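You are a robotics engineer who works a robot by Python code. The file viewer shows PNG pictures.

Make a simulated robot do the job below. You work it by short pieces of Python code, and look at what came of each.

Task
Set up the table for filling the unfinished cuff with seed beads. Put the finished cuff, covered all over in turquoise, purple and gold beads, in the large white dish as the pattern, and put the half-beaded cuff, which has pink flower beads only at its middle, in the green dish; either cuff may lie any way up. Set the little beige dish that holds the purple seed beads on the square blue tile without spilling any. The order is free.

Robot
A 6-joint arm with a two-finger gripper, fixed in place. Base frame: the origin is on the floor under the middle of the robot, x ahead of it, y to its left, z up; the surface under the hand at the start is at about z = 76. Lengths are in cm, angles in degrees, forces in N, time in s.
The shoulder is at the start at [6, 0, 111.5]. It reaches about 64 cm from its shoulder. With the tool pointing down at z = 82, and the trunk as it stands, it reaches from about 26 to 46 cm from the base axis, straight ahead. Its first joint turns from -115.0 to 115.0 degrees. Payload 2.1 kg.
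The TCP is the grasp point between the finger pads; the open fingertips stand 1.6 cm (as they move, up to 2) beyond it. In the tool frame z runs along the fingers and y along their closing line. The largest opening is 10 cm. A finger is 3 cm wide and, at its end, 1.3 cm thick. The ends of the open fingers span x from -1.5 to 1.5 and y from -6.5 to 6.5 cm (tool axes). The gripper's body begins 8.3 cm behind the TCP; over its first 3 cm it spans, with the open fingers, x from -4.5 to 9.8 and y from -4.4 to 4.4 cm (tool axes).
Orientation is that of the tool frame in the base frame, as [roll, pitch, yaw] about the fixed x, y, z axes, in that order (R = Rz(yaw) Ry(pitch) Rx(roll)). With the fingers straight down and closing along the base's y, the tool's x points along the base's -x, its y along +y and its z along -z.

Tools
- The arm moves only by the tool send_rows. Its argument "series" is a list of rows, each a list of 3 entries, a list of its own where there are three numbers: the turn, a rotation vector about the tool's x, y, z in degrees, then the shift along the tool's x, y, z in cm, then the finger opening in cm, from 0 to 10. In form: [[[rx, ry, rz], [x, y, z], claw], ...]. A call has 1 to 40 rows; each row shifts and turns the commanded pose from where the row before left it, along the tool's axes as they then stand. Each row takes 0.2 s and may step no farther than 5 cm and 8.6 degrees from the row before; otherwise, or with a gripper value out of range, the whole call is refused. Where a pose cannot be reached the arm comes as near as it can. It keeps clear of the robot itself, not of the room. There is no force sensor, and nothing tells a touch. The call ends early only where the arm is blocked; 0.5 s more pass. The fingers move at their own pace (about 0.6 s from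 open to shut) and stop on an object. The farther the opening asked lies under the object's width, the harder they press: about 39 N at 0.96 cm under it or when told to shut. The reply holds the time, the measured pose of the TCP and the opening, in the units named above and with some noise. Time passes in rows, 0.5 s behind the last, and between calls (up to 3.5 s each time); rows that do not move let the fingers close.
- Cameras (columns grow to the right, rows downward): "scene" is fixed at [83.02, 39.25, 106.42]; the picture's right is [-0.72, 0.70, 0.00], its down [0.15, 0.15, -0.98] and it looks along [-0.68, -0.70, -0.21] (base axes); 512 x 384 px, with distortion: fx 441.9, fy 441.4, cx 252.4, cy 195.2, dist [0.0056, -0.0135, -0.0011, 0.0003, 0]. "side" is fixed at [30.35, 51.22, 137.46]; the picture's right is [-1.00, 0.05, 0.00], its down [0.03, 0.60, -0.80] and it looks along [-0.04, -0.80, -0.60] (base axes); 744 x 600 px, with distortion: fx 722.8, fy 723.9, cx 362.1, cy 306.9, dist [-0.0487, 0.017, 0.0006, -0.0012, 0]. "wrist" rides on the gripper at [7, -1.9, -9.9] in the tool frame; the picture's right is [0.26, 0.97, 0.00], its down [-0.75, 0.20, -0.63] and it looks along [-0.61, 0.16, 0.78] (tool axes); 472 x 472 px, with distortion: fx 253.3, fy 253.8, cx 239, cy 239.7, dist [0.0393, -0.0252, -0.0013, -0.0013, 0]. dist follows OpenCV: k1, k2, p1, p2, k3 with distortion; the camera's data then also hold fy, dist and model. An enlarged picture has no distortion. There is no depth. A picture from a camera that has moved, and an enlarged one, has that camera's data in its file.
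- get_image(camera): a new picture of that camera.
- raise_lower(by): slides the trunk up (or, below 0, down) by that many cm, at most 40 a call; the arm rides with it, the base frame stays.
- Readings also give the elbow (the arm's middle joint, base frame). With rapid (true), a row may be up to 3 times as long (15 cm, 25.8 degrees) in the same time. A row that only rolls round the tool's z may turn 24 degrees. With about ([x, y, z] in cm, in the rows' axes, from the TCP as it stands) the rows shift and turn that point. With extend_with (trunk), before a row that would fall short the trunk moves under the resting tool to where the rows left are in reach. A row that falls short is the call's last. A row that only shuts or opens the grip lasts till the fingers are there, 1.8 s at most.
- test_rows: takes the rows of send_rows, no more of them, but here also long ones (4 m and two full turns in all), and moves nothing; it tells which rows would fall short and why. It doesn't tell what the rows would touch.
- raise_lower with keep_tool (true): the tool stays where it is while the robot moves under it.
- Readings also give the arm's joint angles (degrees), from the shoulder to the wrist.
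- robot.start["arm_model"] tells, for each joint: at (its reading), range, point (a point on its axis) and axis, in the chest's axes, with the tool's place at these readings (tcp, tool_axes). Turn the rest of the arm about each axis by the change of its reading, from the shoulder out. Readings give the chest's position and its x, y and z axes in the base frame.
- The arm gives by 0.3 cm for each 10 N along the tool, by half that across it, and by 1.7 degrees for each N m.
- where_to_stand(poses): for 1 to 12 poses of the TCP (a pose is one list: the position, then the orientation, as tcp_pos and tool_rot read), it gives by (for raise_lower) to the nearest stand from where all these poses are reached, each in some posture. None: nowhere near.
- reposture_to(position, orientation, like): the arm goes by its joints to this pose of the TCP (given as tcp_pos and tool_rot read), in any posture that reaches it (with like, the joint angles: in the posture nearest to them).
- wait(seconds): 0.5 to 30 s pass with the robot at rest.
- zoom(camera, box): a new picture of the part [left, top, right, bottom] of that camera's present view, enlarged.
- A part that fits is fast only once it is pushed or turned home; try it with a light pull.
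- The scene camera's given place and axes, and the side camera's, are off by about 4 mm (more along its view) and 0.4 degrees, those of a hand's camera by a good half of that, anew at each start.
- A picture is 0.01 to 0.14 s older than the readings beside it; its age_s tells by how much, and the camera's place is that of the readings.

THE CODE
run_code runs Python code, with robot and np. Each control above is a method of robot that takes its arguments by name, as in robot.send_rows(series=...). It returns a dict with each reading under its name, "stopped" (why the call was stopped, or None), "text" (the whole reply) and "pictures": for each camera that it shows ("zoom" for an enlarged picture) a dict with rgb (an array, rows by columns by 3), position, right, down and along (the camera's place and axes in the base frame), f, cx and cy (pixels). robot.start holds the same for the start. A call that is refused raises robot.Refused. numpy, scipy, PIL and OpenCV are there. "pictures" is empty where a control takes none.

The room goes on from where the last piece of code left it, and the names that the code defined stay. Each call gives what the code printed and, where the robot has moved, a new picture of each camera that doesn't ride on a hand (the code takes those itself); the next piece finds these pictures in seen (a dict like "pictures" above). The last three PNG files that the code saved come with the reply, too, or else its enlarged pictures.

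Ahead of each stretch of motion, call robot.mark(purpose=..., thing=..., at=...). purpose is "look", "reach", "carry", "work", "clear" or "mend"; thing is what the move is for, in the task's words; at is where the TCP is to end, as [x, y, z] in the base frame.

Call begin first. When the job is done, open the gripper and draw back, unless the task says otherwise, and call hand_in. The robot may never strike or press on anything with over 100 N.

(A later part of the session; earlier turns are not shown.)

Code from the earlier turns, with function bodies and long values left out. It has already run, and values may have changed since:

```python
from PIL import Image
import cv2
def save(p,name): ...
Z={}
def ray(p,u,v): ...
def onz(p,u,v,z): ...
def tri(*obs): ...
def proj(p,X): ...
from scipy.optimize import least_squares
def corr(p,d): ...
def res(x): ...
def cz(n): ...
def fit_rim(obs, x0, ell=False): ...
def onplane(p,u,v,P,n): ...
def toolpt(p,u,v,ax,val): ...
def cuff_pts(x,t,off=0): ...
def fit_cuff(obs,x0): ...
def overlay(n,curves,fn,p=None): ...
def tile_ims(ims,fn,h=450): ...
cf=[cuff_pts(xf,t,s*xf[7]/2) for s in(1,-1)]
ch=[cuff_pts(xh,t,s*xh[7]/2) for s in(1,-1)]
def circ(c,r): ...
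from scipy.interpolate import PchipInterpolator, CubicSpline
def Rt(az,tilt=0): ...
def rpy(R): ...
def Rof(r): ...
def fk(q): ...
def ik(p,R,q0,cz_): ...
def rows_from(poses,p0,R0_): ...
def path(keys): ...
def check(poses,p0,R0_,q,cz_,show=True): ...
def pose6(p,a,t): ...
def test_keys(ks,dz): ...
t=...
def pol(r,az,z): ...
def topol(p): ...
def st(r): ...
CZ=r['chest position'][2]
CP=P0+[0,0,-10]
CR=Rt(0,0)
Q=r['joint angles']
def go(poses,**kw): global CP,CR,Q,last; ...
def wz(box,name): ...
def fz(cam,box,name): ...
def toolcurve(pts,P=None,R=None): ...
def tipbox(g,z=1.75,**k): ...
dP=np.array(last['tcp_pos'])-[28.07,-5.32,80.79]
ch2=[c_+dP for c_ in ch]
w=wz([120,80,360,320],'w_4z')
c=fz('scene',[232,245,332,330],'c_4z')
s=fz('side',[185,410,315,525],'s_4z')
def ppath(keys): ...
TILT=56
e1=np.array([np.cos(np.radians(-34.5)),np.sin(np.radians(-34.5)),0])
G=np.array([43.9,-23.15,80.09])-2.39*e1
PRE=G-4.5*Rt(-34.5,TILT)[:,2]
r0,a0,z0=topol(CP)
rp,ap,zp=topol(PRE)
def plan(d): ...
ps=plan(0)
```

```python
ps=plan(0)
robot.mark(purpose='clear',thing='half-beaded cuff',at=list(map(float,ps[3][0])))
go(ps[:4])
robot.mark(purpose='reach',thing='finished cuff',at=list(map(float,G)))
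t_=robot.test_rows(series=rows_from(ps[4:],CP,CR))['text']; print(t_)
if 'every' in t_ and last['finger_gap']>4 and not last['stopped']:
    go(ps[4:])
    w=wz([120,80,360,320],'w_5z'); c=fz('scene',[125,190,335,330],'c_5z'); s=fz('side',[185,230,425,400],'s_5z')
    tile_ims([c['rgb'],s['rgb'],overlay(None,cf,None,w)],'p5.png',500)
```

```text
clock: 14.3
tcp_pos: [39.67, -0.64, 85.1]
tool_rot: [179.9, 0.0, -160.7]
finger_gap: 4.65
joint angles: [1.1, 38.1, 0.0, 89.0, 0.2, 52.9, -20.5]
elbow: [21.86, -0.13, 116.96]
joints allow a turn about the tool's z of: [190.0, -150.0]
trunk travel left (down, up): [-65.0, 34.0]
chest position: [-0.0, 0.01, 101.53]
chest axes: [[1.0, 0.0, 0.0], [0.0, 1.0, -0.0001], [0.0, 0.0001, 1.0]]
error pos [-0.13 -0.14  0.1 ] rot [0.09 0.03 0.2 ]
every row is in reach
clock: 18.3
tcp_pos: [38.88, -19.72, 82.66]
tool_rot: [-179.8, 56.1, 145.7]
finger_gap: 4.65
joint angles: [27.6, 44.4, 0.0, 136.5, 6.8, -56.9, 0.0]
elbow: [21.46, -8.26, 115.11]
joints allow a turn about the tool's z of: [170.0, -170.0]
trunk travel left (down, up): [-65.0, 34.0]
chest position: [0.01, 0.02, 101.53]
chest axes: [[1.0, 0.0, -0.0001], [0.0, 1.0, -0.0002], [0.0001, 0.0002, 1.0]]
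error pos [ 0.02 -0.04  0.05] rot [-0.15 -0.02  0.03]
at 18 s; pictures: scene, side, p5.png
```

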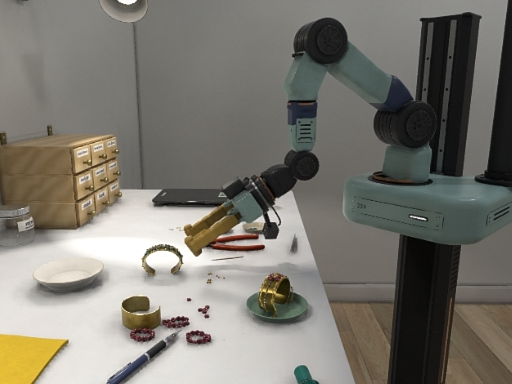

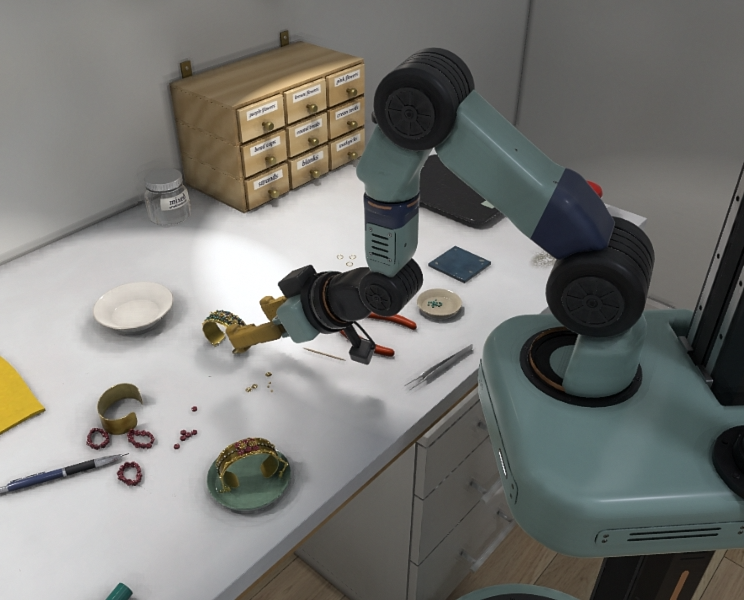

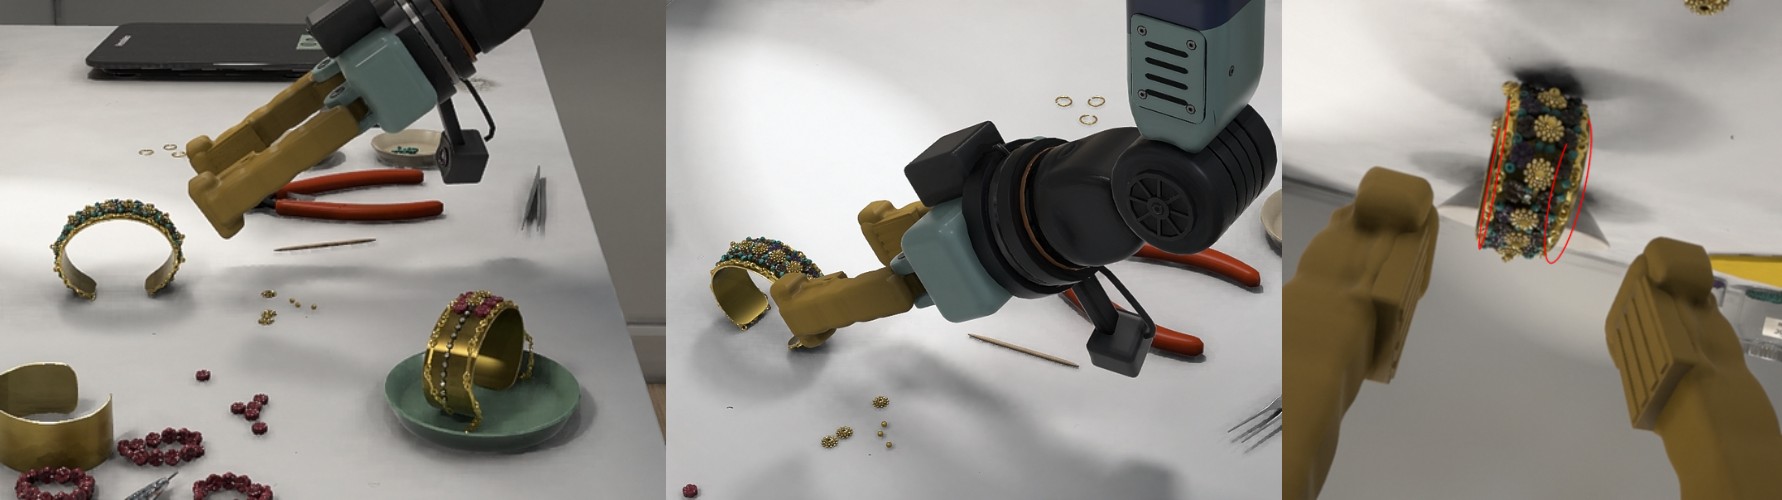

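```python
k1=384/500;k2=603/500
print('cam corners',tri((c,482*k1,184*k1),(s,(1134-666)*k2,377*k2)),tri((c,443*k1,182*k1),(s,(1089-666)*k2,358*k2)))
w=wz([185,105,295,215],'w_5zz'); save(w,'p6.png')
overlay(None,cf,'p7.png',w)
```

```text
cam corners (array([ 26.14, -12.87,  81.07]), [0.11, 0.11]) (array([ 28.17, -14.01,  81.36]), [0.09, 0.09])
at 18 s; pictures: p6.png, p7.png
```

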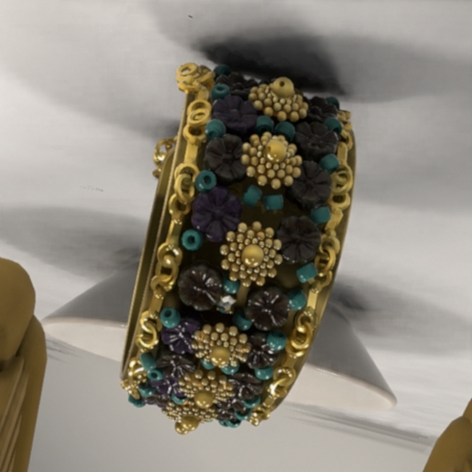

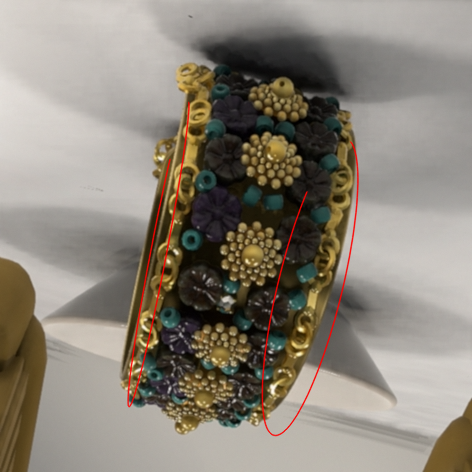

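```python
G=np.array([41.87,-21.85,80.06])
robot.mark(purpose='reach',thing='finished cuff',at=list(map(float,G)))
ps=path([(0,*CP,-34.5,TILT,4.6),(5,*G,-34.5,TILT,4.6)])
ps+=[(ps[-1][0],ps[-1][1],g) for g in (2.6,1.2,1.2)]
go(ps)
w=wz([140,100,340,300],'w_6z'); c=fz('scene',[125,215,225,290],'c_6z'); s=fz('side',[185,285,300,380],'s_6z')
tile_ims([overlay(None,cf,None,c),overlay(None,cf,None,s),overlay(None,cf,None,w)],'p8.png',500)
GM=np.array(last['tcp_pos']); GR=Rof(last['tool_rot'])
```

```text
clock: 21.3
tcp_pos: [41.96, -21.91, 80.08]
tool_rot: [-179.7, 56.0, 145.7]
finger_gap: 2.09
joint angles: [29.2, 53.4, 0.0, 122.4, 5.6, -51.8, -0.6]
elbow: [22.86, -9.42, 111.77]
joints allow a turn about the tool's z of: [170.0, -170.0]
trunk travel left (down, up): [-65.0, 34.0]
chest position: [0.01, -0.0, 101.53]
chest axes: [[1.0, 0.0, -0.0001], [0.0, 1.0, 0.0], [0.0001, 0.0, 1.0]]
error pos [ 0.09 -0.06  0.02] rot [-0.14  0.09 -0.05]
at 21 s; pictures: scene, side, p8.png
```

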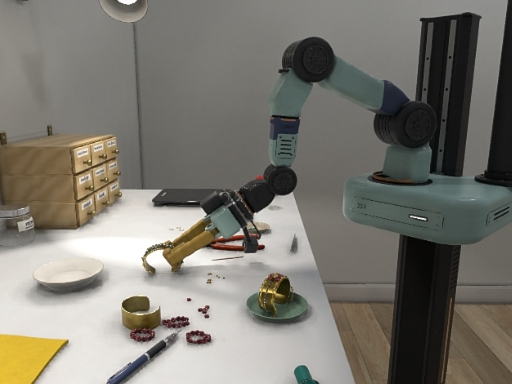

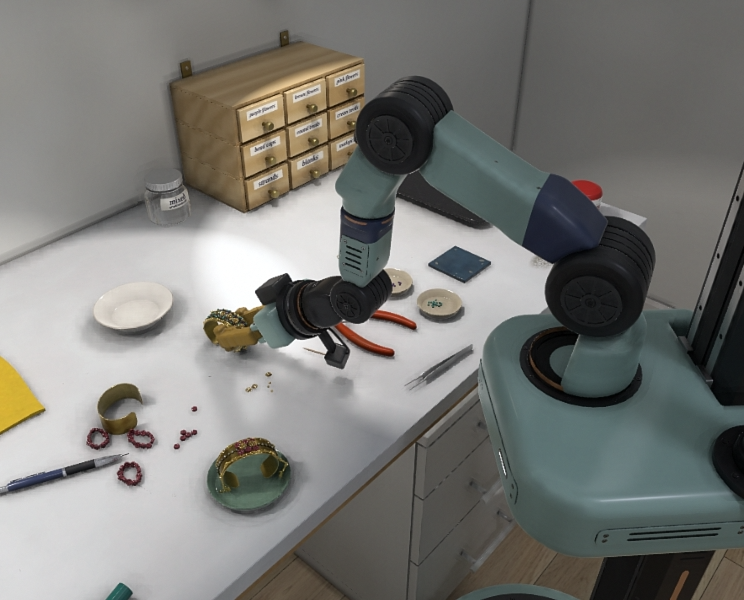

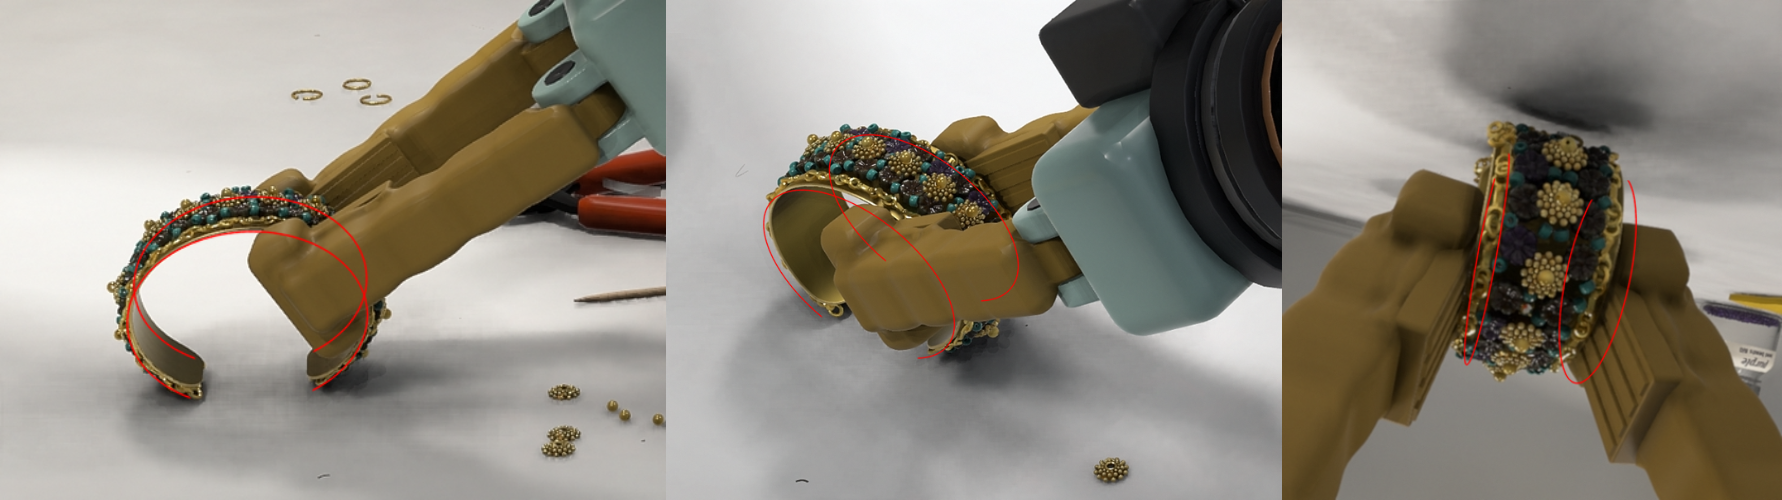

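```python
r0,a0,z0=topol(CP)
PL=np.array([55.33,-28.78,80.88]); rl,al,zl=topol(PL)
ps=ppath([(0,r0,a0,z0,-34.5-a0,TILT,1.2),(4,r0+1.5,a0,83.5,-2.2,TILT,1.2),(8,51,-30.6,84.2,0,TILT,1.2),(12,rl-0.5,al,83.3,0,TILT,1.2),(16,rl,al,81.5,0,TILT,1.2)])
check(ps,CP,CR,Q,CZ)
t_=robot.test_rows(series=rows_from(ps,CP,CR))['text']; print(t_)
if 'every' in t_:
    robot.mark(purpose='carry',thing='finished cuff',at=list(map(float,PL)))
    go(ps)
    w=wz([120,60,360,300],'w_7z'); c=fz('scene',[22,225,132,305],'c_7z'); s=fz('side',[80,250,200,350],'s_7z')
    Pn=np.array(last['tcp_pos']); Rn=Rof(last['tool_rot'])
    cf2=[(c_-[0.1,0.15,0]-GM)@GR@Rn.T+Pn for c_ in cf]
    tile_ims([overlay(None,cf2+[circ([57.29,-30.08,77.17],3.2),circ([57.29,-29.96,78.79],5.45)],None,p) for p in (c,s,w)],'p9.png',500)
```

```text
[ 41.97 -21.91  80.54] step 0.5 cm 0.1 deg g 1.2 [ 29.  52.   0. 123.   6. -51.  -1.] 0.00
[ 42.24 -22.08  81.63] step 1.1 cm 0.2 deg g 1.2 [ 29.  49.   0. 123.   5. -48.  -1.] 0.00
[ 42.65 -22.33  82.8 ] step 1.3 cm 0.3 deg g 1.2 [ 30.  47.   0. 122.   5. -45.  -1.] 0.00
[ 43.15 -22.63  83.5 ] step 0.9 cm 0.3 deg g 1.2 [ 30.  45.   0. 121.   5. -43.  -1.] 0.00
[ 44.23 -23.2   83.77] step 1.3 cm 0.6 deg g 1.2 [ 30.  46.   0. 117.   4. -39.  -1.] 0.00
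[ 46.07 -24.11  84.  ] step 2.1 cm 1.0 deg g 1.2 [ 31.  48.   0. 110.   2. -34.  -1.] 0.00
[ 48.13 -25.1   84.15] step 2.3 cm 0.9 deg g 1.2 [ 31.  51.   0. 102.   1. -29.  -0.] 0.00
[ 49.9  -25.96  84.2 ] step 2.0 cm 0.5 deg g 1.2 [ 31.  54.   0.  94.  -0. -24.   0.] 0.00
[ 51.45 -26.75  84.12] step 1.7 cm 0.1 deg g 1.2 [ 31.  57.  -0.  86.  -0. -19.   0.] 0.00
[ 53.02 -27.55  83.9 ] step 1.8 cm 0.1 deg g 1.2 [ 30.  62.  -0.  77.  -0. -14.   0.] 0.00
[ 54.27 -28.2   83.61] step 1.4 cm 0.1 deg g 1.2 [ 30.  66.   0.  69.  -0. -10.   0.] 0.00
[ 54.9  -28.53  83.3 ] step 0.8 cm 0.0 deg g 1.2 [30. 68.  0. 64. -0. -8.  0.] 0.00
[ 55.08 -28.63  82.85] step 0.5 cm 0.0 deg g 1.2 [30. 70.  0. 62. -0. -8.  0.] 0.00
[ 55.21 -28.71  82.25] step 0.6 cm 0.0 deg g 1.2 [30. 71.  0. 60. -0. -8.  0.] 0.00
[ 55.3  -28.76  81.72] step 0.5 cm 0.0 deg g 1.2 [30. 73.  0. 59. -0. -8.  0.] 0.00
[ 55.33 -28.78  81.5 ] step 0.2 cm 0.0 deg g 1.2 [30. 73.  0. 58. -0. -8.  0.] 0.00
every row is in reach
clock: 24.8
tcp_pos: [55.27, -28.85, 81.39]
tool_rot: [179.6, 56.0, 149.3]
finger_gap: 1.2
joint angles: [30.4, 73.4, 0.0, 58.0, -0.3, -7.5, 0.5]
elbow: [24.67, -10.91, 104.77]
joints allow a turn about the tool's z of: [180.0, -180.0]
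trunk travel left (down, up): [-65.0, 34.0]
chest position: [0.01, -0.0, 101.53]
chest axes: [[1.0, 0.0, -0.0001], [0.0, 1.0, -0.0001], [0.0001, 0.0001, 1.0]]
error pos [-0.06 -0.07 -0.11] rot [ 0.19 -0.11 -0.11]
at 25 s; pictures: scene, side, p9.png
```

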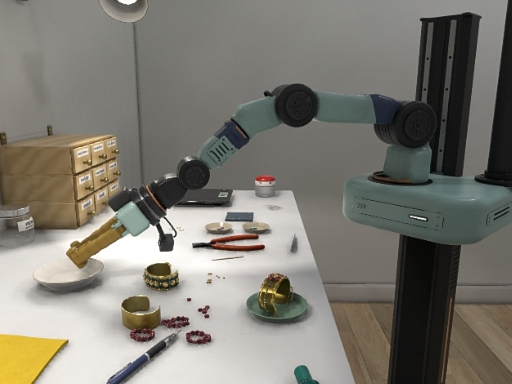

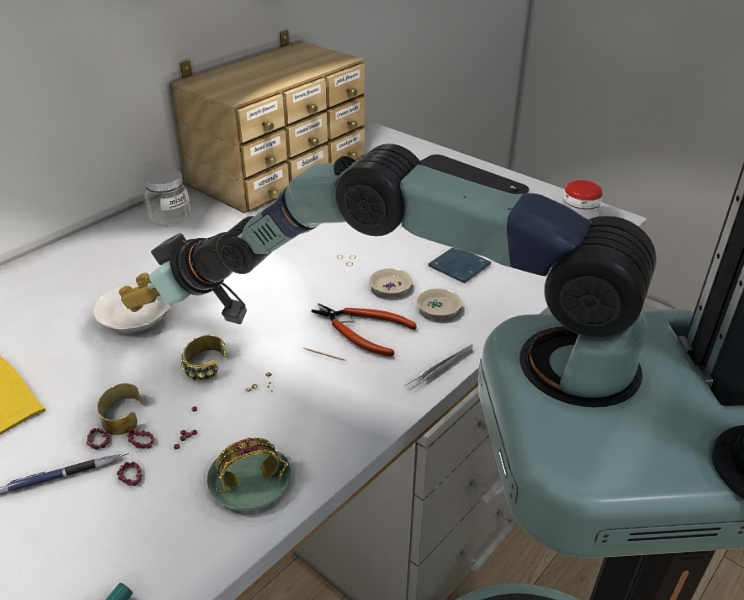

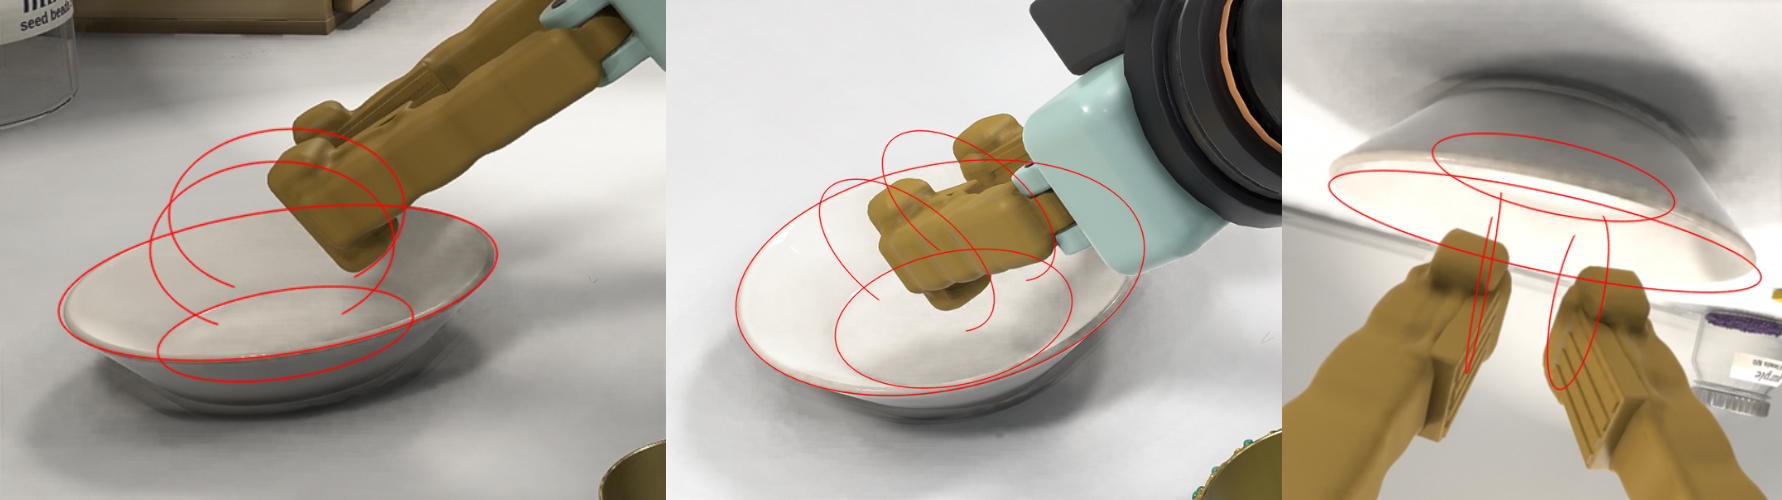

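```python
s=fz('side',[160,315,260,400],'s_fin2'); c=fz('scene',[122,246,200,304],'c_fin2'); 
save(s,'q1.png'); save(c,'q2.png')
Z['w8']=robot.get_image(camera='wrist')['pictures']['wrist']; save(Z['w8'],'q3.png')
```

```text
at 25 s; pictures: q1.png, q2.png, q3.png
```

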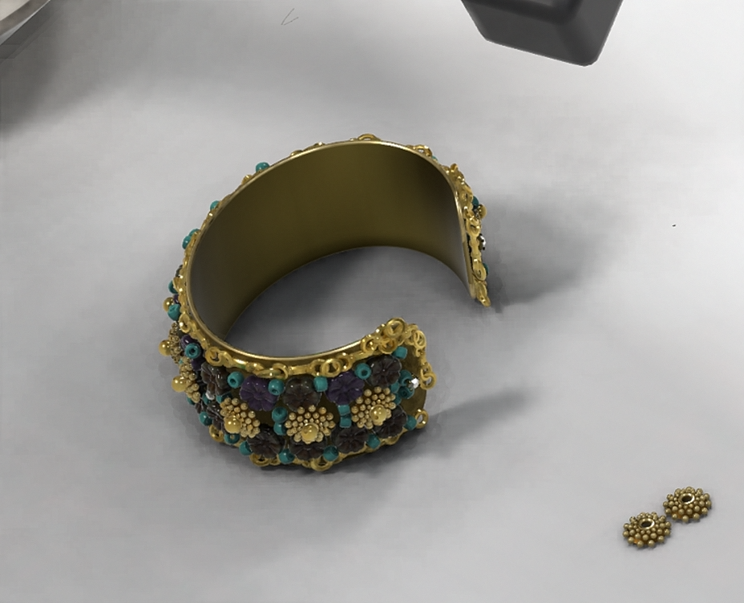

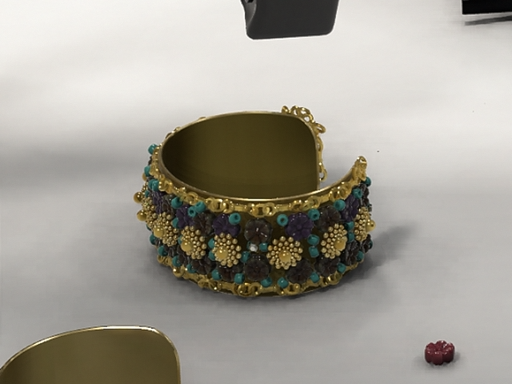

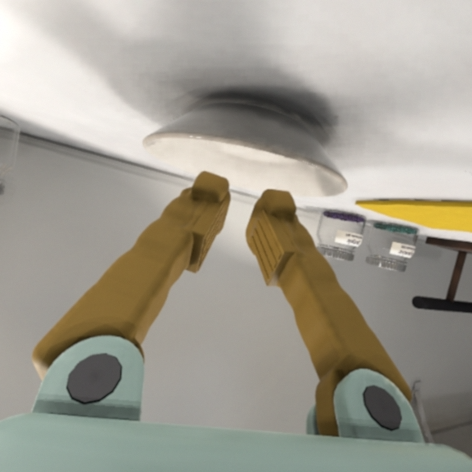

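```python
def flat_pts(x,t,z):
    cx,cy,az,a,b=x[:5]   # az: direction of the gap
    g=np.array([np.cos(np.radians(az)),np.sin(np.radians(az)),0]); e=np.array([-g[1],g[0],0])
    return np.array([cx,cy,z])+np.outer(a*np.sin(t),e)-np.outer(b*np.cos(t),g)
tt=np.linspace(-2.7,2.7,2000)
obs=[(s,1,[(188,290),(200,233),(240,187),(300,153),(360,140),(420,152),(455,190),(215,342),(280,361),(340,350)]),
     (s,0,[(228,330),(270,282),(320,256),(380,245),(440,261)]),
     (c,1,[(161,157),(175,132),(215,117),(260,112),(180,184),(230,199),(280,200),(330,187)])]
def f(x):
    r=[]
    for p,top,pts in obs:
        P=proj(p,flat_pts(x,tt,x[5] if top else 76.42))
        for q in pts: r.append(np.min(np.linalg.norm(P-q,axis=1)))
    return r
so=least_squares(f,[45.8,-17.5,160,3.0,2.4,78.75],x_scale=[1,1,10,1,1,1]); xl=so.x; print(xl,np.abs(so.fun).max(),topol([xl[0],xl[1],0]))
print('ends',onz(s,390,325,78.7),onz(s,478,250,78.5),onz(c,360,162,78.7),onz(c,305,115,78.7))
cl=[flat_pts(xl,t,z) for z in(76.42,xl[5])]
tile_ims([overlay(None,cl,None,p) for p in (s,c)],'q4.png',500)
for u,v in [(172,346),(182,382),(233,424),(310,434),(378,415),(484,211)]: print(onz(s,u,v,77.6))
```

```text
[ 46.48 -19.49 168.01   3.05   2.3   78.88] 2.377210912030989 (np.float64(44.923288060959834), np.float64(-25.70695321103712), 0)
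ends [ 45.13 -17.53  78.7 ] [ 43.83 -19.73  78.5 ] [ 44.68 -17.69  78.7 ] [ 43.89 -21.31  78.7 ]
[ 49.21 -18.47  77.6 ]
[ 48.89 -17.49  77.6 ]
[ 47.85 -16.33  77.6 ]
[ 46.48 -15.99  77.6 ]
[ 45.35 -16.42  77.6 ]
[ 44.03 -21.93  77.6 ]
at 25 s; pictures: q4.png
```

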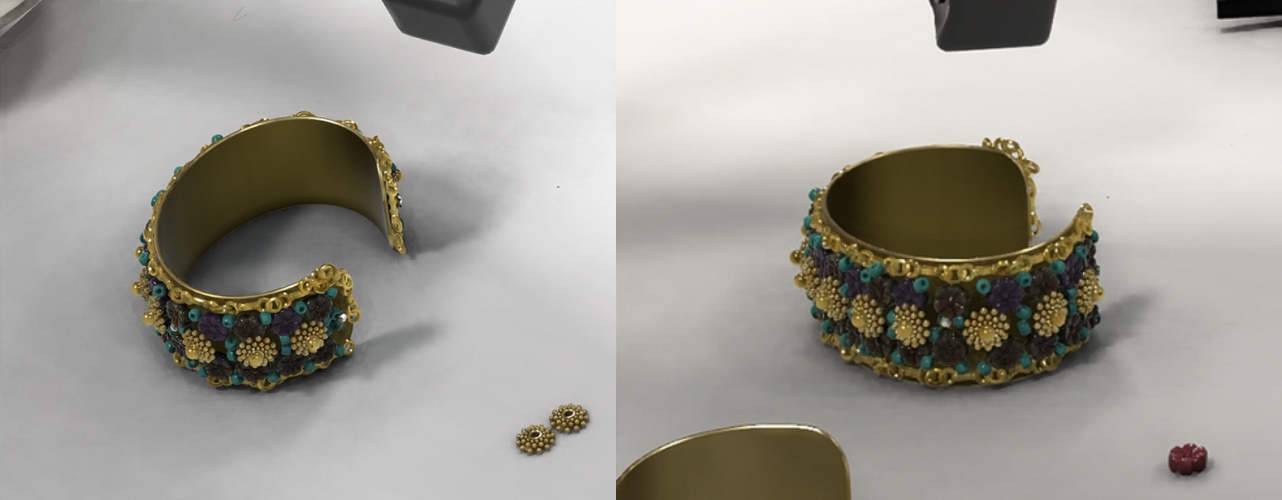

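```python
TG=54; AZG=-12
G2=np.array([46.04,-19.40,79.0])
r0,a0,z0=topol(CP); rg,ag,zg=topol(G2); print(rg,ag)
ps=ppath([(0,r0,a0,z0,0,TILT,1.2),(3,r0-1.5,a0,84.0,0,TILT,1.2),(7,49.5,-28,84.8,6,55,9.0),(12,rg-0.3,ag,82.3,AZG-ag,TG,9.0)])
q=check(ps,CP,CR,Q,CZ)
PL2=pol(58.75,-30.36,80.6); rl,al,zl=topol(PL2)
ps2=ppath([(0,rg-0.3,ag,82.3,AZG-ag,TG,9.0),(4,rg,ag,zg,AZG-ag,TG,9.0)])
ps3=ppath([(0,rg,ag,zg,AZG-ag,TG,6),(4,rg+0.8,ag,82.3,AZG-ag-1,TG,6),(10,52.5,-28.8,83.2,1.5,58,6),(14,rl-0.5,al,82.7,0,60,6),(18,rl,al,zl,0,60,6)])
q=check(ps2+ps3,ps[-1][0],ps[-1][1],q,CZ)
print(robot.test_rows(series=rows_from(ps+ps2+ps3,CP,CR))['text'])
CAM=np.array([[x,y,z] for x,z in[(9.8,-11.3),(8.6,-9.4),(6.2,-11)] for y in(-3.6,-0.6)])
for P,R,g in ps+ps2+ps3: 
    c_=P+CAM@R.T; i=np.argmin(c_[:,2]); print(c_[i],end=' ')
```

```text
44.49226449620203 -25.850906752191054
[ 55.14 -28.67  82.07] step 0.6 cm 0.0 deg g 1.2 [30. 71.  0. 61. -0. -8.  0.] 0.00
[ 54.65 -28.38  83.2 ] step 1.3 cm 0.0 deg g 1.2 [30. 67.  0. 66. -0. -9.  0.] 0.00
[ 54.03 -28.02  84.  ] step 1.1 cm 0.0 deg g 1.2 [ 30.  64.   0.  71.  -0. -11.   0.] 0.00
[ 53.18 -27.24  84.31] step 1.2 cm 0.9 deg g 9.0 [ 30.  61.   0.  77.  -4. -14.   3.] 0.00
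[ 52.03 -25.91  84.57] step 1.8 cm 2.2 deg g 9.0 [ 31.  57.   0.  85.  -9. -18.   7.] 0.00
[ 50.79 -24.45  84.74] step 1.9 cm 2.7 deg g 9.0 [ 31.  53.   0.  93. -15. -22.  10.] 0.00
[ 49.71 -23.24  84.8 ] step 1.6 cm 2.4 deg g 9.0 [ 31.  50.   0.  99. -19. -25.  12.] 0.00
[ 48.72 -22.2   84.54] step 1.5 cm 2.3 deg g 9.0 [ 32.  49.   0. 104. -22. -28.  12.] 0.00
[ 47.67 -21.13  83.92] step 1.6 cm 2.7 deg g 9.0 [ 33.  48.   0. 108. -25. -32.  12.] 0.00
[ 46.72 -20.19  83.18] step 1.5 cm 2.5 deg g 9.0 [ 34.  48.   0. 111. -28. -35.  12.] 0.00
[ 46.04 -19.52  82.56] step 1.1 cm 1.8 deg g 9.0 [ 35.  49.   0. 113. -30. -38.  11.] 0.00
[ 45.77 -19.27  82.3 ] step 0.5 cm 0.7 deg g 9.0 [ 35.  49.   0. 114. -30. -39.  11.] 0.00
[ 45.81 -19.29  81.78] step 0.5 cm 0.0 deg g 9.0 [ 35.  50.   0. 113. -30. -39.  10.] 0.00
[ 45.91 -19.33  80.65] step 1.1 cm 0.0 deg g 9.0 [ 35.  53.   0. 112. -29. -40.   9.] 0.00
[ 46.   -19.38  79.52] step 1.1 cm 0.0 deg g 9.0 [ 35.  56.   0. 110. -28. -41.   8.] 0.00
[ 46.04 -19.4   79.  ] step 0.5 cm 0.0 deg g 9.0 [ 35.  57.   0. 110. -28. -42.   8.] 0.00
[ 46.1  -19.43  79.47] step 0.5 cm 0.1 deg g 6.0 [ 35.  56.   0. 110. -28. -41.   8.] 0.00
[ 46.25 -19.5   80.52] step 1.1 cm 0.2 deg g 6.0 [ 35.  54.   0. 111. -29. -40.   9.] 0.00
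[ 46.48 -19.61  81.63] step 1.1 cm 0.3 deg g 6.0 [ 34.  51.   0. 111. -29. -38.  11.] 0.00
[ 46.76 -19.75  82.3 ] step 0.7 cm 0.4 deg g 6.0 [ 34.  50.   0. 110. -29. -36.  12.] 0.00
[ 47.22 -20.12  82.55] step 0.6 cm 1.2 deg g 6.0 [ 33.  50.   0. 109. -28. -35.  12.] 0.00
[ 47.97 -20.86  82.77] step 1.1 cm 2.5 deg g 6.0 [ 32.  51.   0. 107. -24. -34.  11.] 0.00
[ 48.9  -21.86  82.95] step 1.4 cm 3.2 deg g 6.0 [ 31.  52.   0. 103. -19. -32.   9.] 0.00
[ 49.94 -23.02  83.08] step 1.6 cm 3.3 deg g 6.0 [ 31.  54.   0.  99. -13. -30.   7.] 0.00
[ 51.   -24.21  83.17] step 1.6 cm 2.9 deg g 6.0 [ 30.  57.   0.  93.  -8. -27.   5.] 0.00
[ 52.01 -25.29  83.2 ] step 1.5 cm 1.8 deg g 6.0 [ 30.  59.   0.  88.  -5. -25.   3.] 0.00
[ 53.18 -26.46  83.16] step 1.7 cm 1.2 deg g 6.0 [ 30.  63.   0.  80.  -3. -22.   2.] 0.00
[ 54.53 -27.79  83.05] step 1.9 cm 1.2 deg g 6.0 [ 30.  67.   0.  71.  -2. -17.   2.] 0.00
[ 55.67 -28.91  82.89] step 1.6 cm 0.9 deg g 6.0 [ 30.  72.   0.  61.  -1. -13.   1.] 0.00
[ 56.26 -29.44  82.7 ] step 0.8 cm 0.4 deg g 6.0 [ 30.  75.   0.  56.  -0. -10.   0.] 0.00
[ 56.44 -29.55  82.26] step 0.5 cm 0.0 deg g 6.0 [ 30.  76.   0.  53.  -0. -10.   0.] 0.00
[ 56.58 -29.63  81.55] step 0.7 cm 0.0 deg g 6.0 [30. 79.  0. 50. -0. -9.  0.] 0.00
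[ 56.66 -29.68  80.89] step 0.7 cm 0.0 deg g 6.0 [30. 81.  0. 48. -0. -9.  0.] 0.00
[ 56.69 -29.69  80.6 ] step 0.3 cm 0.0 deg g 6.0 [30. 81.  0. 47. -0. -9.  0.] 0.00
every row is in reach
[ 42.44 -25.43  80.2 ] [ 41.95 -25.14  81.33] [ 41.34 -24.78  82.13] [ 40.43 -24.2   82.46] [ 39.16 -23.36  82.78] [ 37.8  -22.51  83.02] [ 36.64 -21.84  83.15] [ 35.6  -21.34  82.94] [ 34.52 -20.87  82.38] [ 33.57 -20.5   81.69] [ 32.9  -20.25  81.11] [ 32.64 -20.16  80.87] [ 32.68 -20.18  80.35] [ 32.77 -20.22  79.22] [ 32.87 -20.27  78.08] [ 32.91 -20.29  77.57] [ 32.96 -20.3   78.03] [ 33.12 -20.33  79.08] [ 33.34 -20.36  80.2 ] [ 33.61 -20.41  80.87] [ 34.07 -20.5   81.07] [ 34.83 -20.69  81.16] [ 35.81 -21.    81.17] [ 36.94 -21.45  81.11] [ 38.12 -22.04  81.01] [ 37.22 -21.71  80.88] [ 38.49 -22.62  80.67] [ 39.93 -23.71  80.4 ] [ 41.15 -24.66  80.11] [ 41.77 -25.12  79.86] [ 41.95 -25.23  79.42] [ 42.09 -25.31  78.71] [ 42.17 -25.36  78.05] [ 42.2  -25.38  77.76]
at 25 s; pictures: scene, side
```

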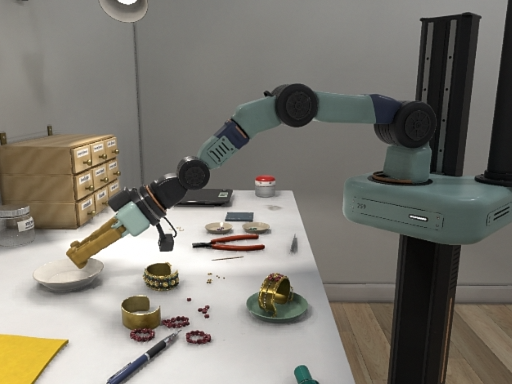

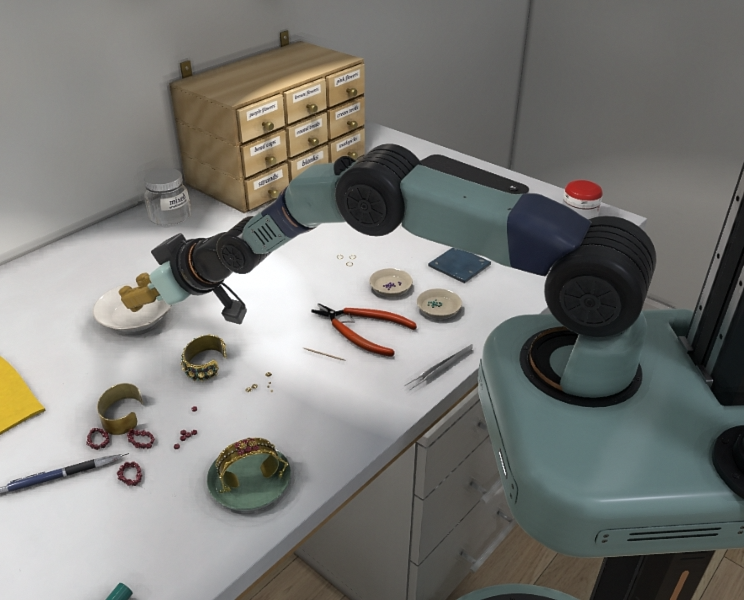

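```python
robot.mark(purpose='mend',thing='finished cuff',at=list(map(float,G2)))
go(ps)
tl=np.linspace(-2.6,2.6,100)
cl=[flat_pts(xl,tl,z) for z in(76.42,xl[5])]
w=wz([70,60,400,330],'w_8z'); c=fz('scene',[120,205,230,300],'c_8z'); s=fz('side',[150,280,290,400],'s_8z')
tile_ims([overlay(None,cl+tipbox(9.2,1.6),None,p) for p in (c,s,w)],'q5.png',520)
```

```text
clock: 27.6
tcp_pos: [45.7, -19.27, 82.44]
tool_rot: [179.7, 54.0, 167.5]
finger_gap: 8.98
joint angles: [34.9, 48.9, 0.0, 113.9, -30.3, -38.5, 10.9]
elbow: [20.92, -10.8, 113.57]
joints allow a turn about the tool's z of: [160.0, -180.0]
trunk travel left (down, up): [-65.0, 34.0]
chest position: [-0.0, 0.01, 101.53]
chest axes: [[1.0, 0.0, 0.0], [0.0, 1.0, -0.0001], [0.0, 0.0001, 1.0]]
error pos [-0.07 -0.    0.14] rot [ 0.17 -0.04 -0.26]
at 28 s; pictures: scene, side, q5.png
```

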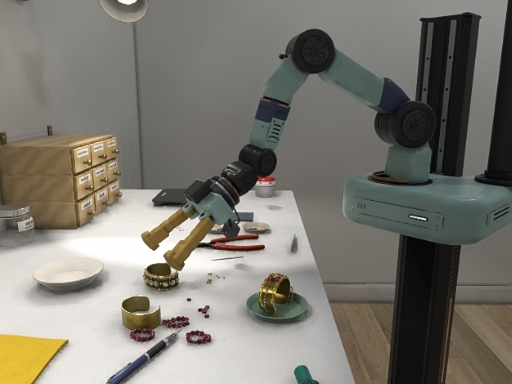

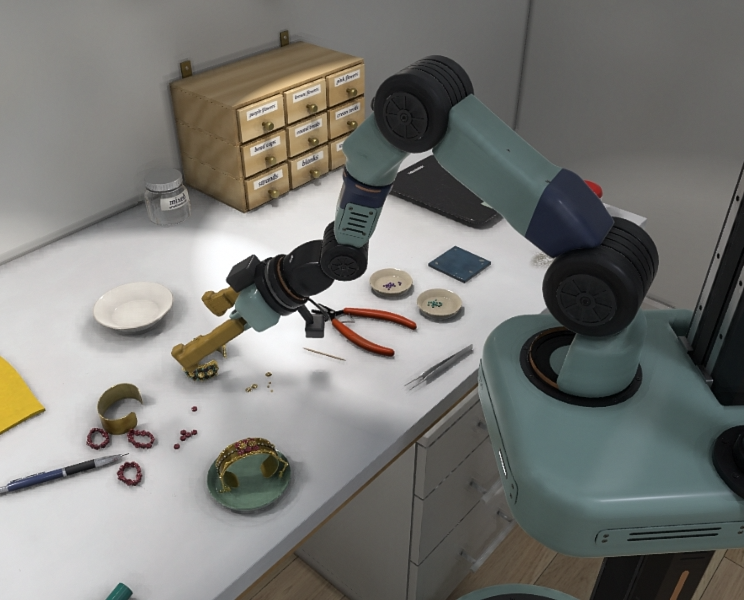

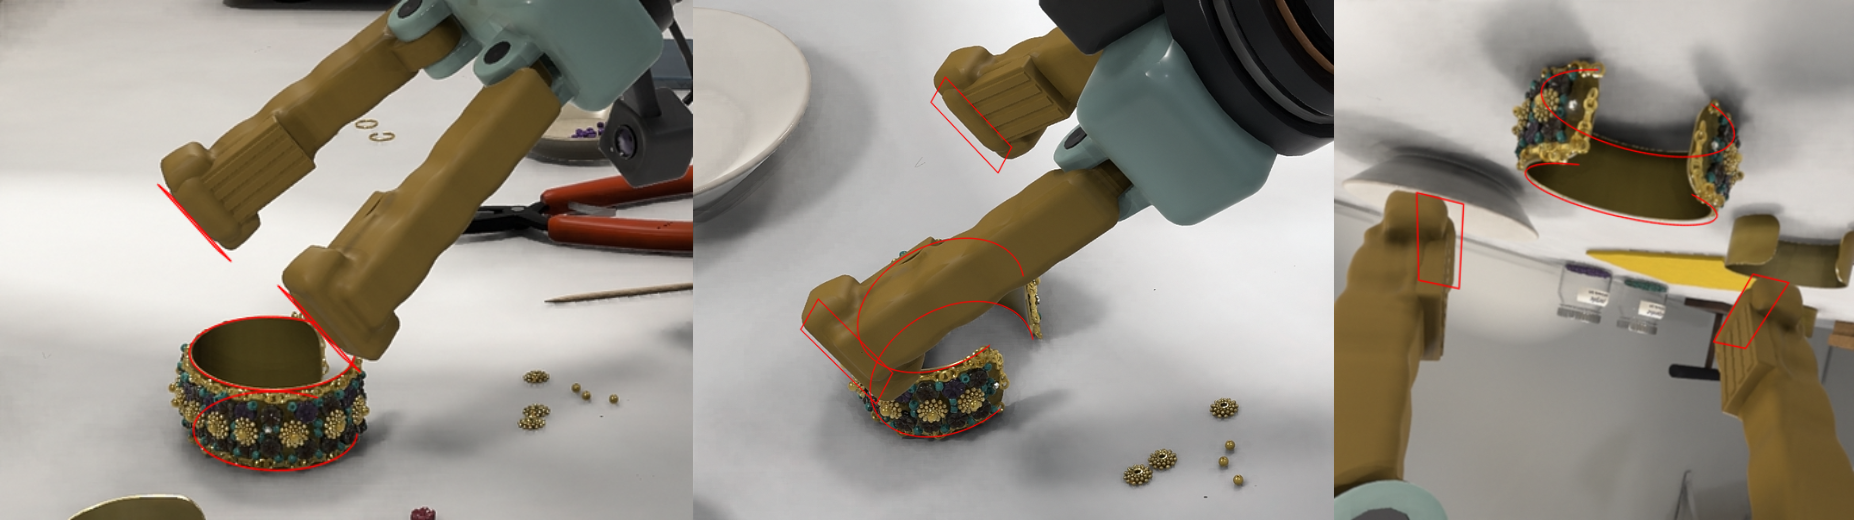

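```python
G2=np.array([46.06,-19.40,78.92]); rg,ag,zg=topol(G2)
r0,a0,z0=topol(CP)
ps=ppath([(0,r0,a0,z0,AZG-a0,TG,9.0),(5,rg,ag,zg,AZG-ag,TG,9.0)])
ps+=[(ps[-1][0],ps[-1][1],g) for g in (7.3,5.9,5.9)]
robot.mark(purpose='mend',thing='finished cuff',at=list(map(float,G2)))
go(ps)
w=wz([70,90,400,360],'w_9z'); c=fz('scene',[120,225,220,305],'c_9z'); s=fz('side',[155,300,275,400],'s_9z')
tile_ims([overlay(None,cl,None,p) for p in (c,s,w)],'q6.png',520)
GM=np.array(last['tcp_pos']); GR=Rof(last['tool_rot'])
```

```text
clock: 30.3
tcp_pos: [45.98, -19.41, 79.08]
tool_rot: [179.7, 54.0, 167.4]
finger_gap: 6.92
joint angles: [34.8, 57.1, 0.0, 109.5, -27.9, -41.9, 7.9]
elbow: [22.5, -11.16, 110.75]
joints allow a turn about the tool's z of: [160.0, -180.0]
trunk travel left (down, up): [-65.0, 34.0]
chest position: [-0.0, 0.01, 101.54]
chest axes: [[1.0, 0.0, 0.0], [0.0, 1.0, -0.0001], [0.0, 0.0001, 1.0]]
error pos [-0.08 -0.01  0.16] rot [ 0.17 -0.04 -0.36]
at 30 s; pictures: scene, side, q6.png
```

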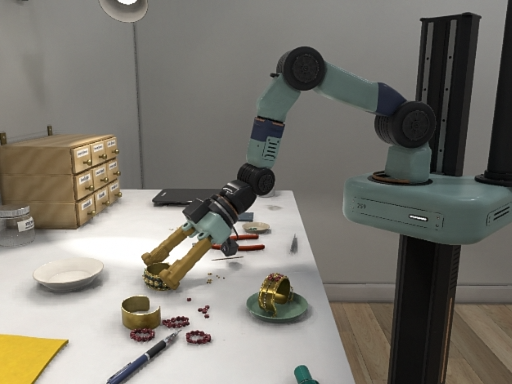

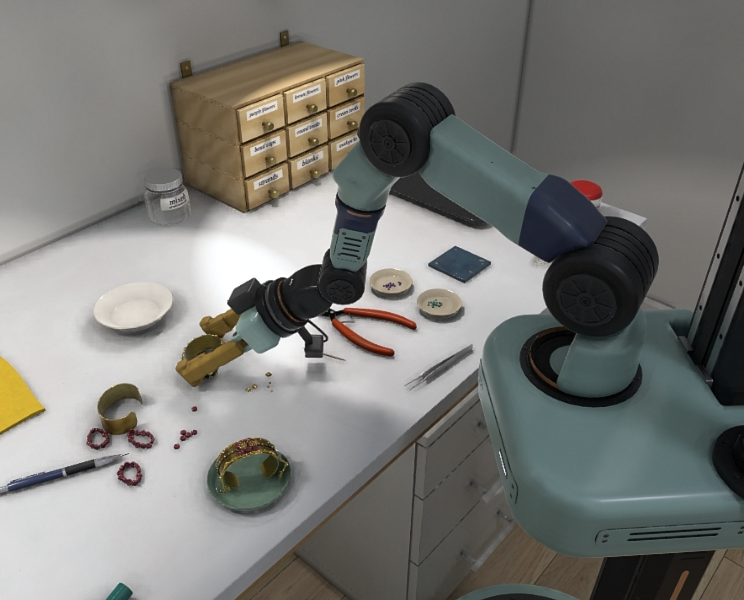

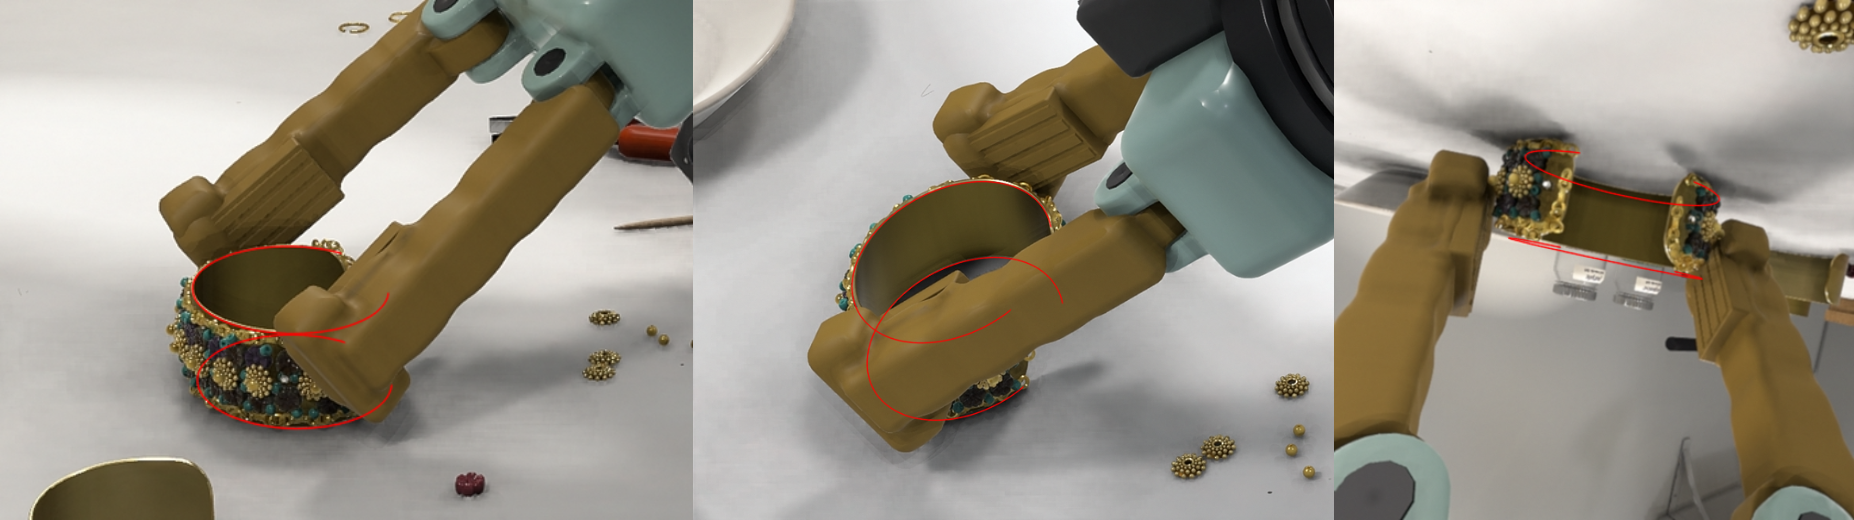

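```python
robot.mark(purpose='carry',thing='finished cuff',at=list(map(float,PL2)))
ps=[(CP,CR,6.5)]+ppath([(0,rg,ag,zg,AZG-ag,TG,6.5),(4,rg+0.2,ag,81.0,AZG-ag,TG,6.5)])
go(ps)
def held(curves): 
    Pn=np.array(last['tcp_pos']); Rn=Rof(last['tool_rot']); return [(c_-GM)@GR@Rn.T+Pn for c_ in curves]
w=wz([70,90,400,360],'w_10z'); c=fz('scene',[120,215,220,295],'c_10z'); s=fz('side',[150,290,270,390],'s_10z')
tile_ims([overlay(None,held(cl),None,p) for p in (c,s,w)],'q7.png',520)
```

```text
clock: 31.8
tcp_pos: [46.1, -19.62, 80.96]
tool_rot: [179.7, 54.0, 167.4]
finger_gap: 6.92
joint angles: [34.8, 52.4, 0.0, 111.2, -29.6, -39.2, 10.1]
elbow: [21.57, -10.73, 112.45]
joints allow a turn about the tool's z of: [160.0, -180.0]
trunk travel left (down, up): [-65.0, 34.0]
chest position: [0.02, -0.0, 101.53]
chest axes: [[1.0, 0.0, -0.0002], [0.0, 1.0, 0.0], [0.0002, 0.0, 1.0]]
error pos [-0.14 -0.13 -0.04] rot [ 0.17 -0.04 -0.36]
at 32 s; pictures: scene, side, q7.png
```

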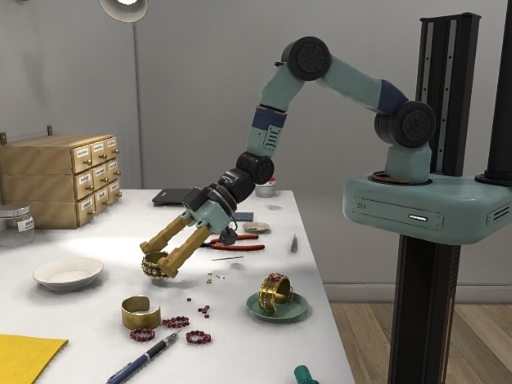

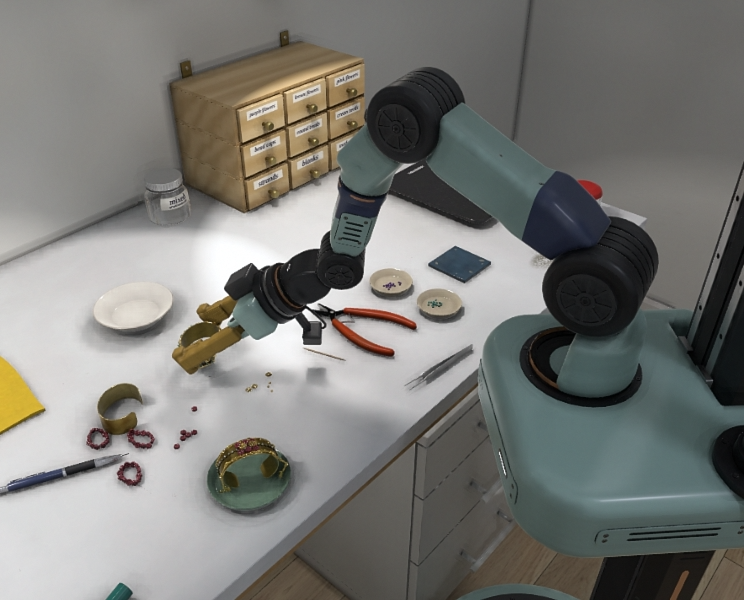

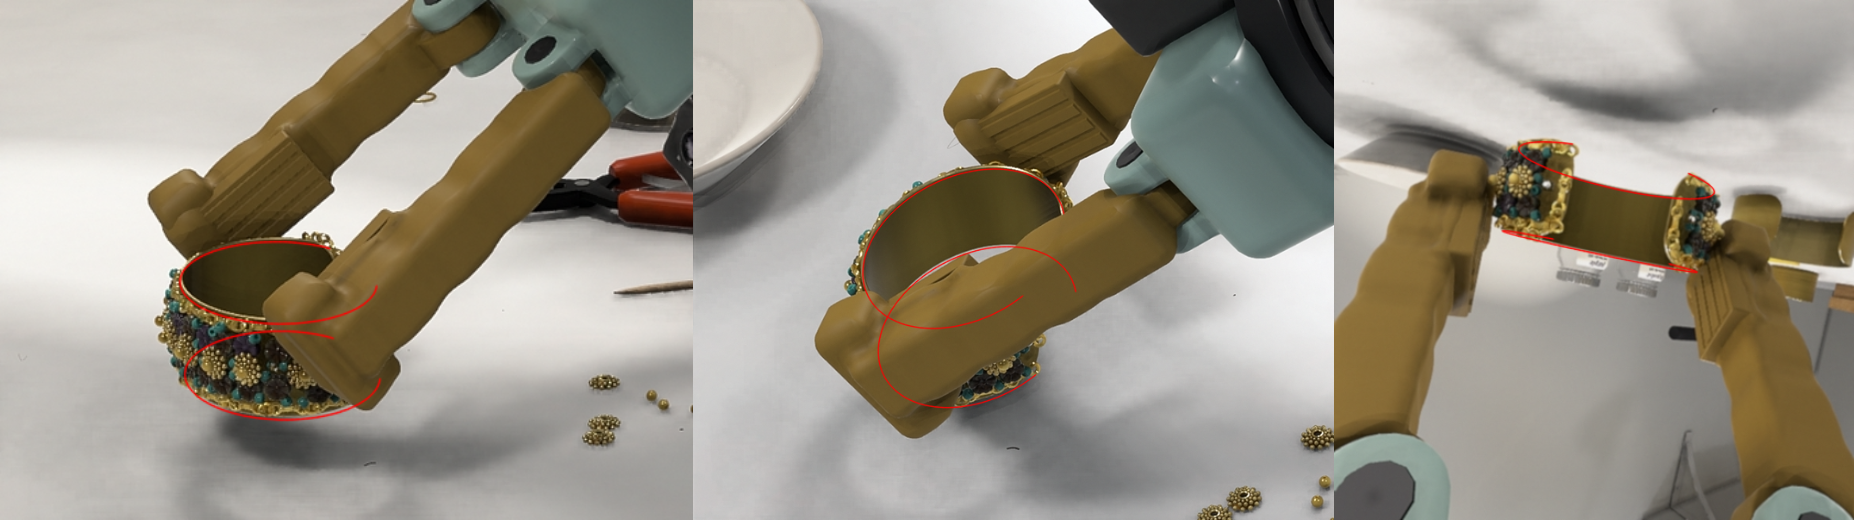

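```python
r0,a0,z0=topol(CP); rl,al=58.75,-30.3
ps=ppath([(0,r0,a0,z0,AZG-a0,TG,6.5),(3,r0+1.5,a0-0.4,82.7,AZG-a0-2,TG+0.3,6.5),(8,52.5,-28.8,83.3,2,58,6.5),(12,rl-0.6,al,82.8,0,60,6.5),(15,rl,al,81.5,0,60,6.5)])
t_=robot.test_rows(series=rows_from(ps,CP,CR))['text']; print(t_)
if 'every' in t_:
    robot.mark(purpose='carry',thing='finished cuff',at=list(map(float,PL2)))
    go(ps)
    w=wz([90,90,390,330],'w_11z'); c=fz('scene',[25,228,125,303],'c_11z'); s=fz('side',[80,255,195,350],'s_11z')
    tile_ims([overlay(None,held(cl)+[circ([57.29,-30.08,77.17],3.2),circ([57.29,-29.96,78.79],5.45)],None,p) for p in (c,s)],'q8.png',600)
    Image.fromarray(cv2.resize(overlay(None,[circ([57.29,-29.96,78.79],5.45)],None,w),(944,944))).save('q9.png')
```

```text
every row is in reach
clock: 35.1
tcp_pos: [56.82, -29.71, 81.45]
tool_rot: [-180.0, 60.0, 149.7]
finger_gap: 6.92
joint angles: [30.5, 79.5, 0.0, 48.7, -1.0, -8.1, 0.9]
elbow: [25.03, -10.97, 102.64]
joints allow a turn about the tool's z of: [170.0, -180.0]
trunk travel left (down, up): [-65.0, 34.0]
chest position: [0.02, -0.01, 101.53]
chest axes: [[1.0, 0.0, -0.0003], [0.0, 1.0, 0.0001], [0.0003, -0.0001, 1.0]]
error pos [ 0.1  -0.07 -0.05] rot [-0.  0. -0.]
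at 35 s; pictures: scene, side, q8.png, q9.png
```

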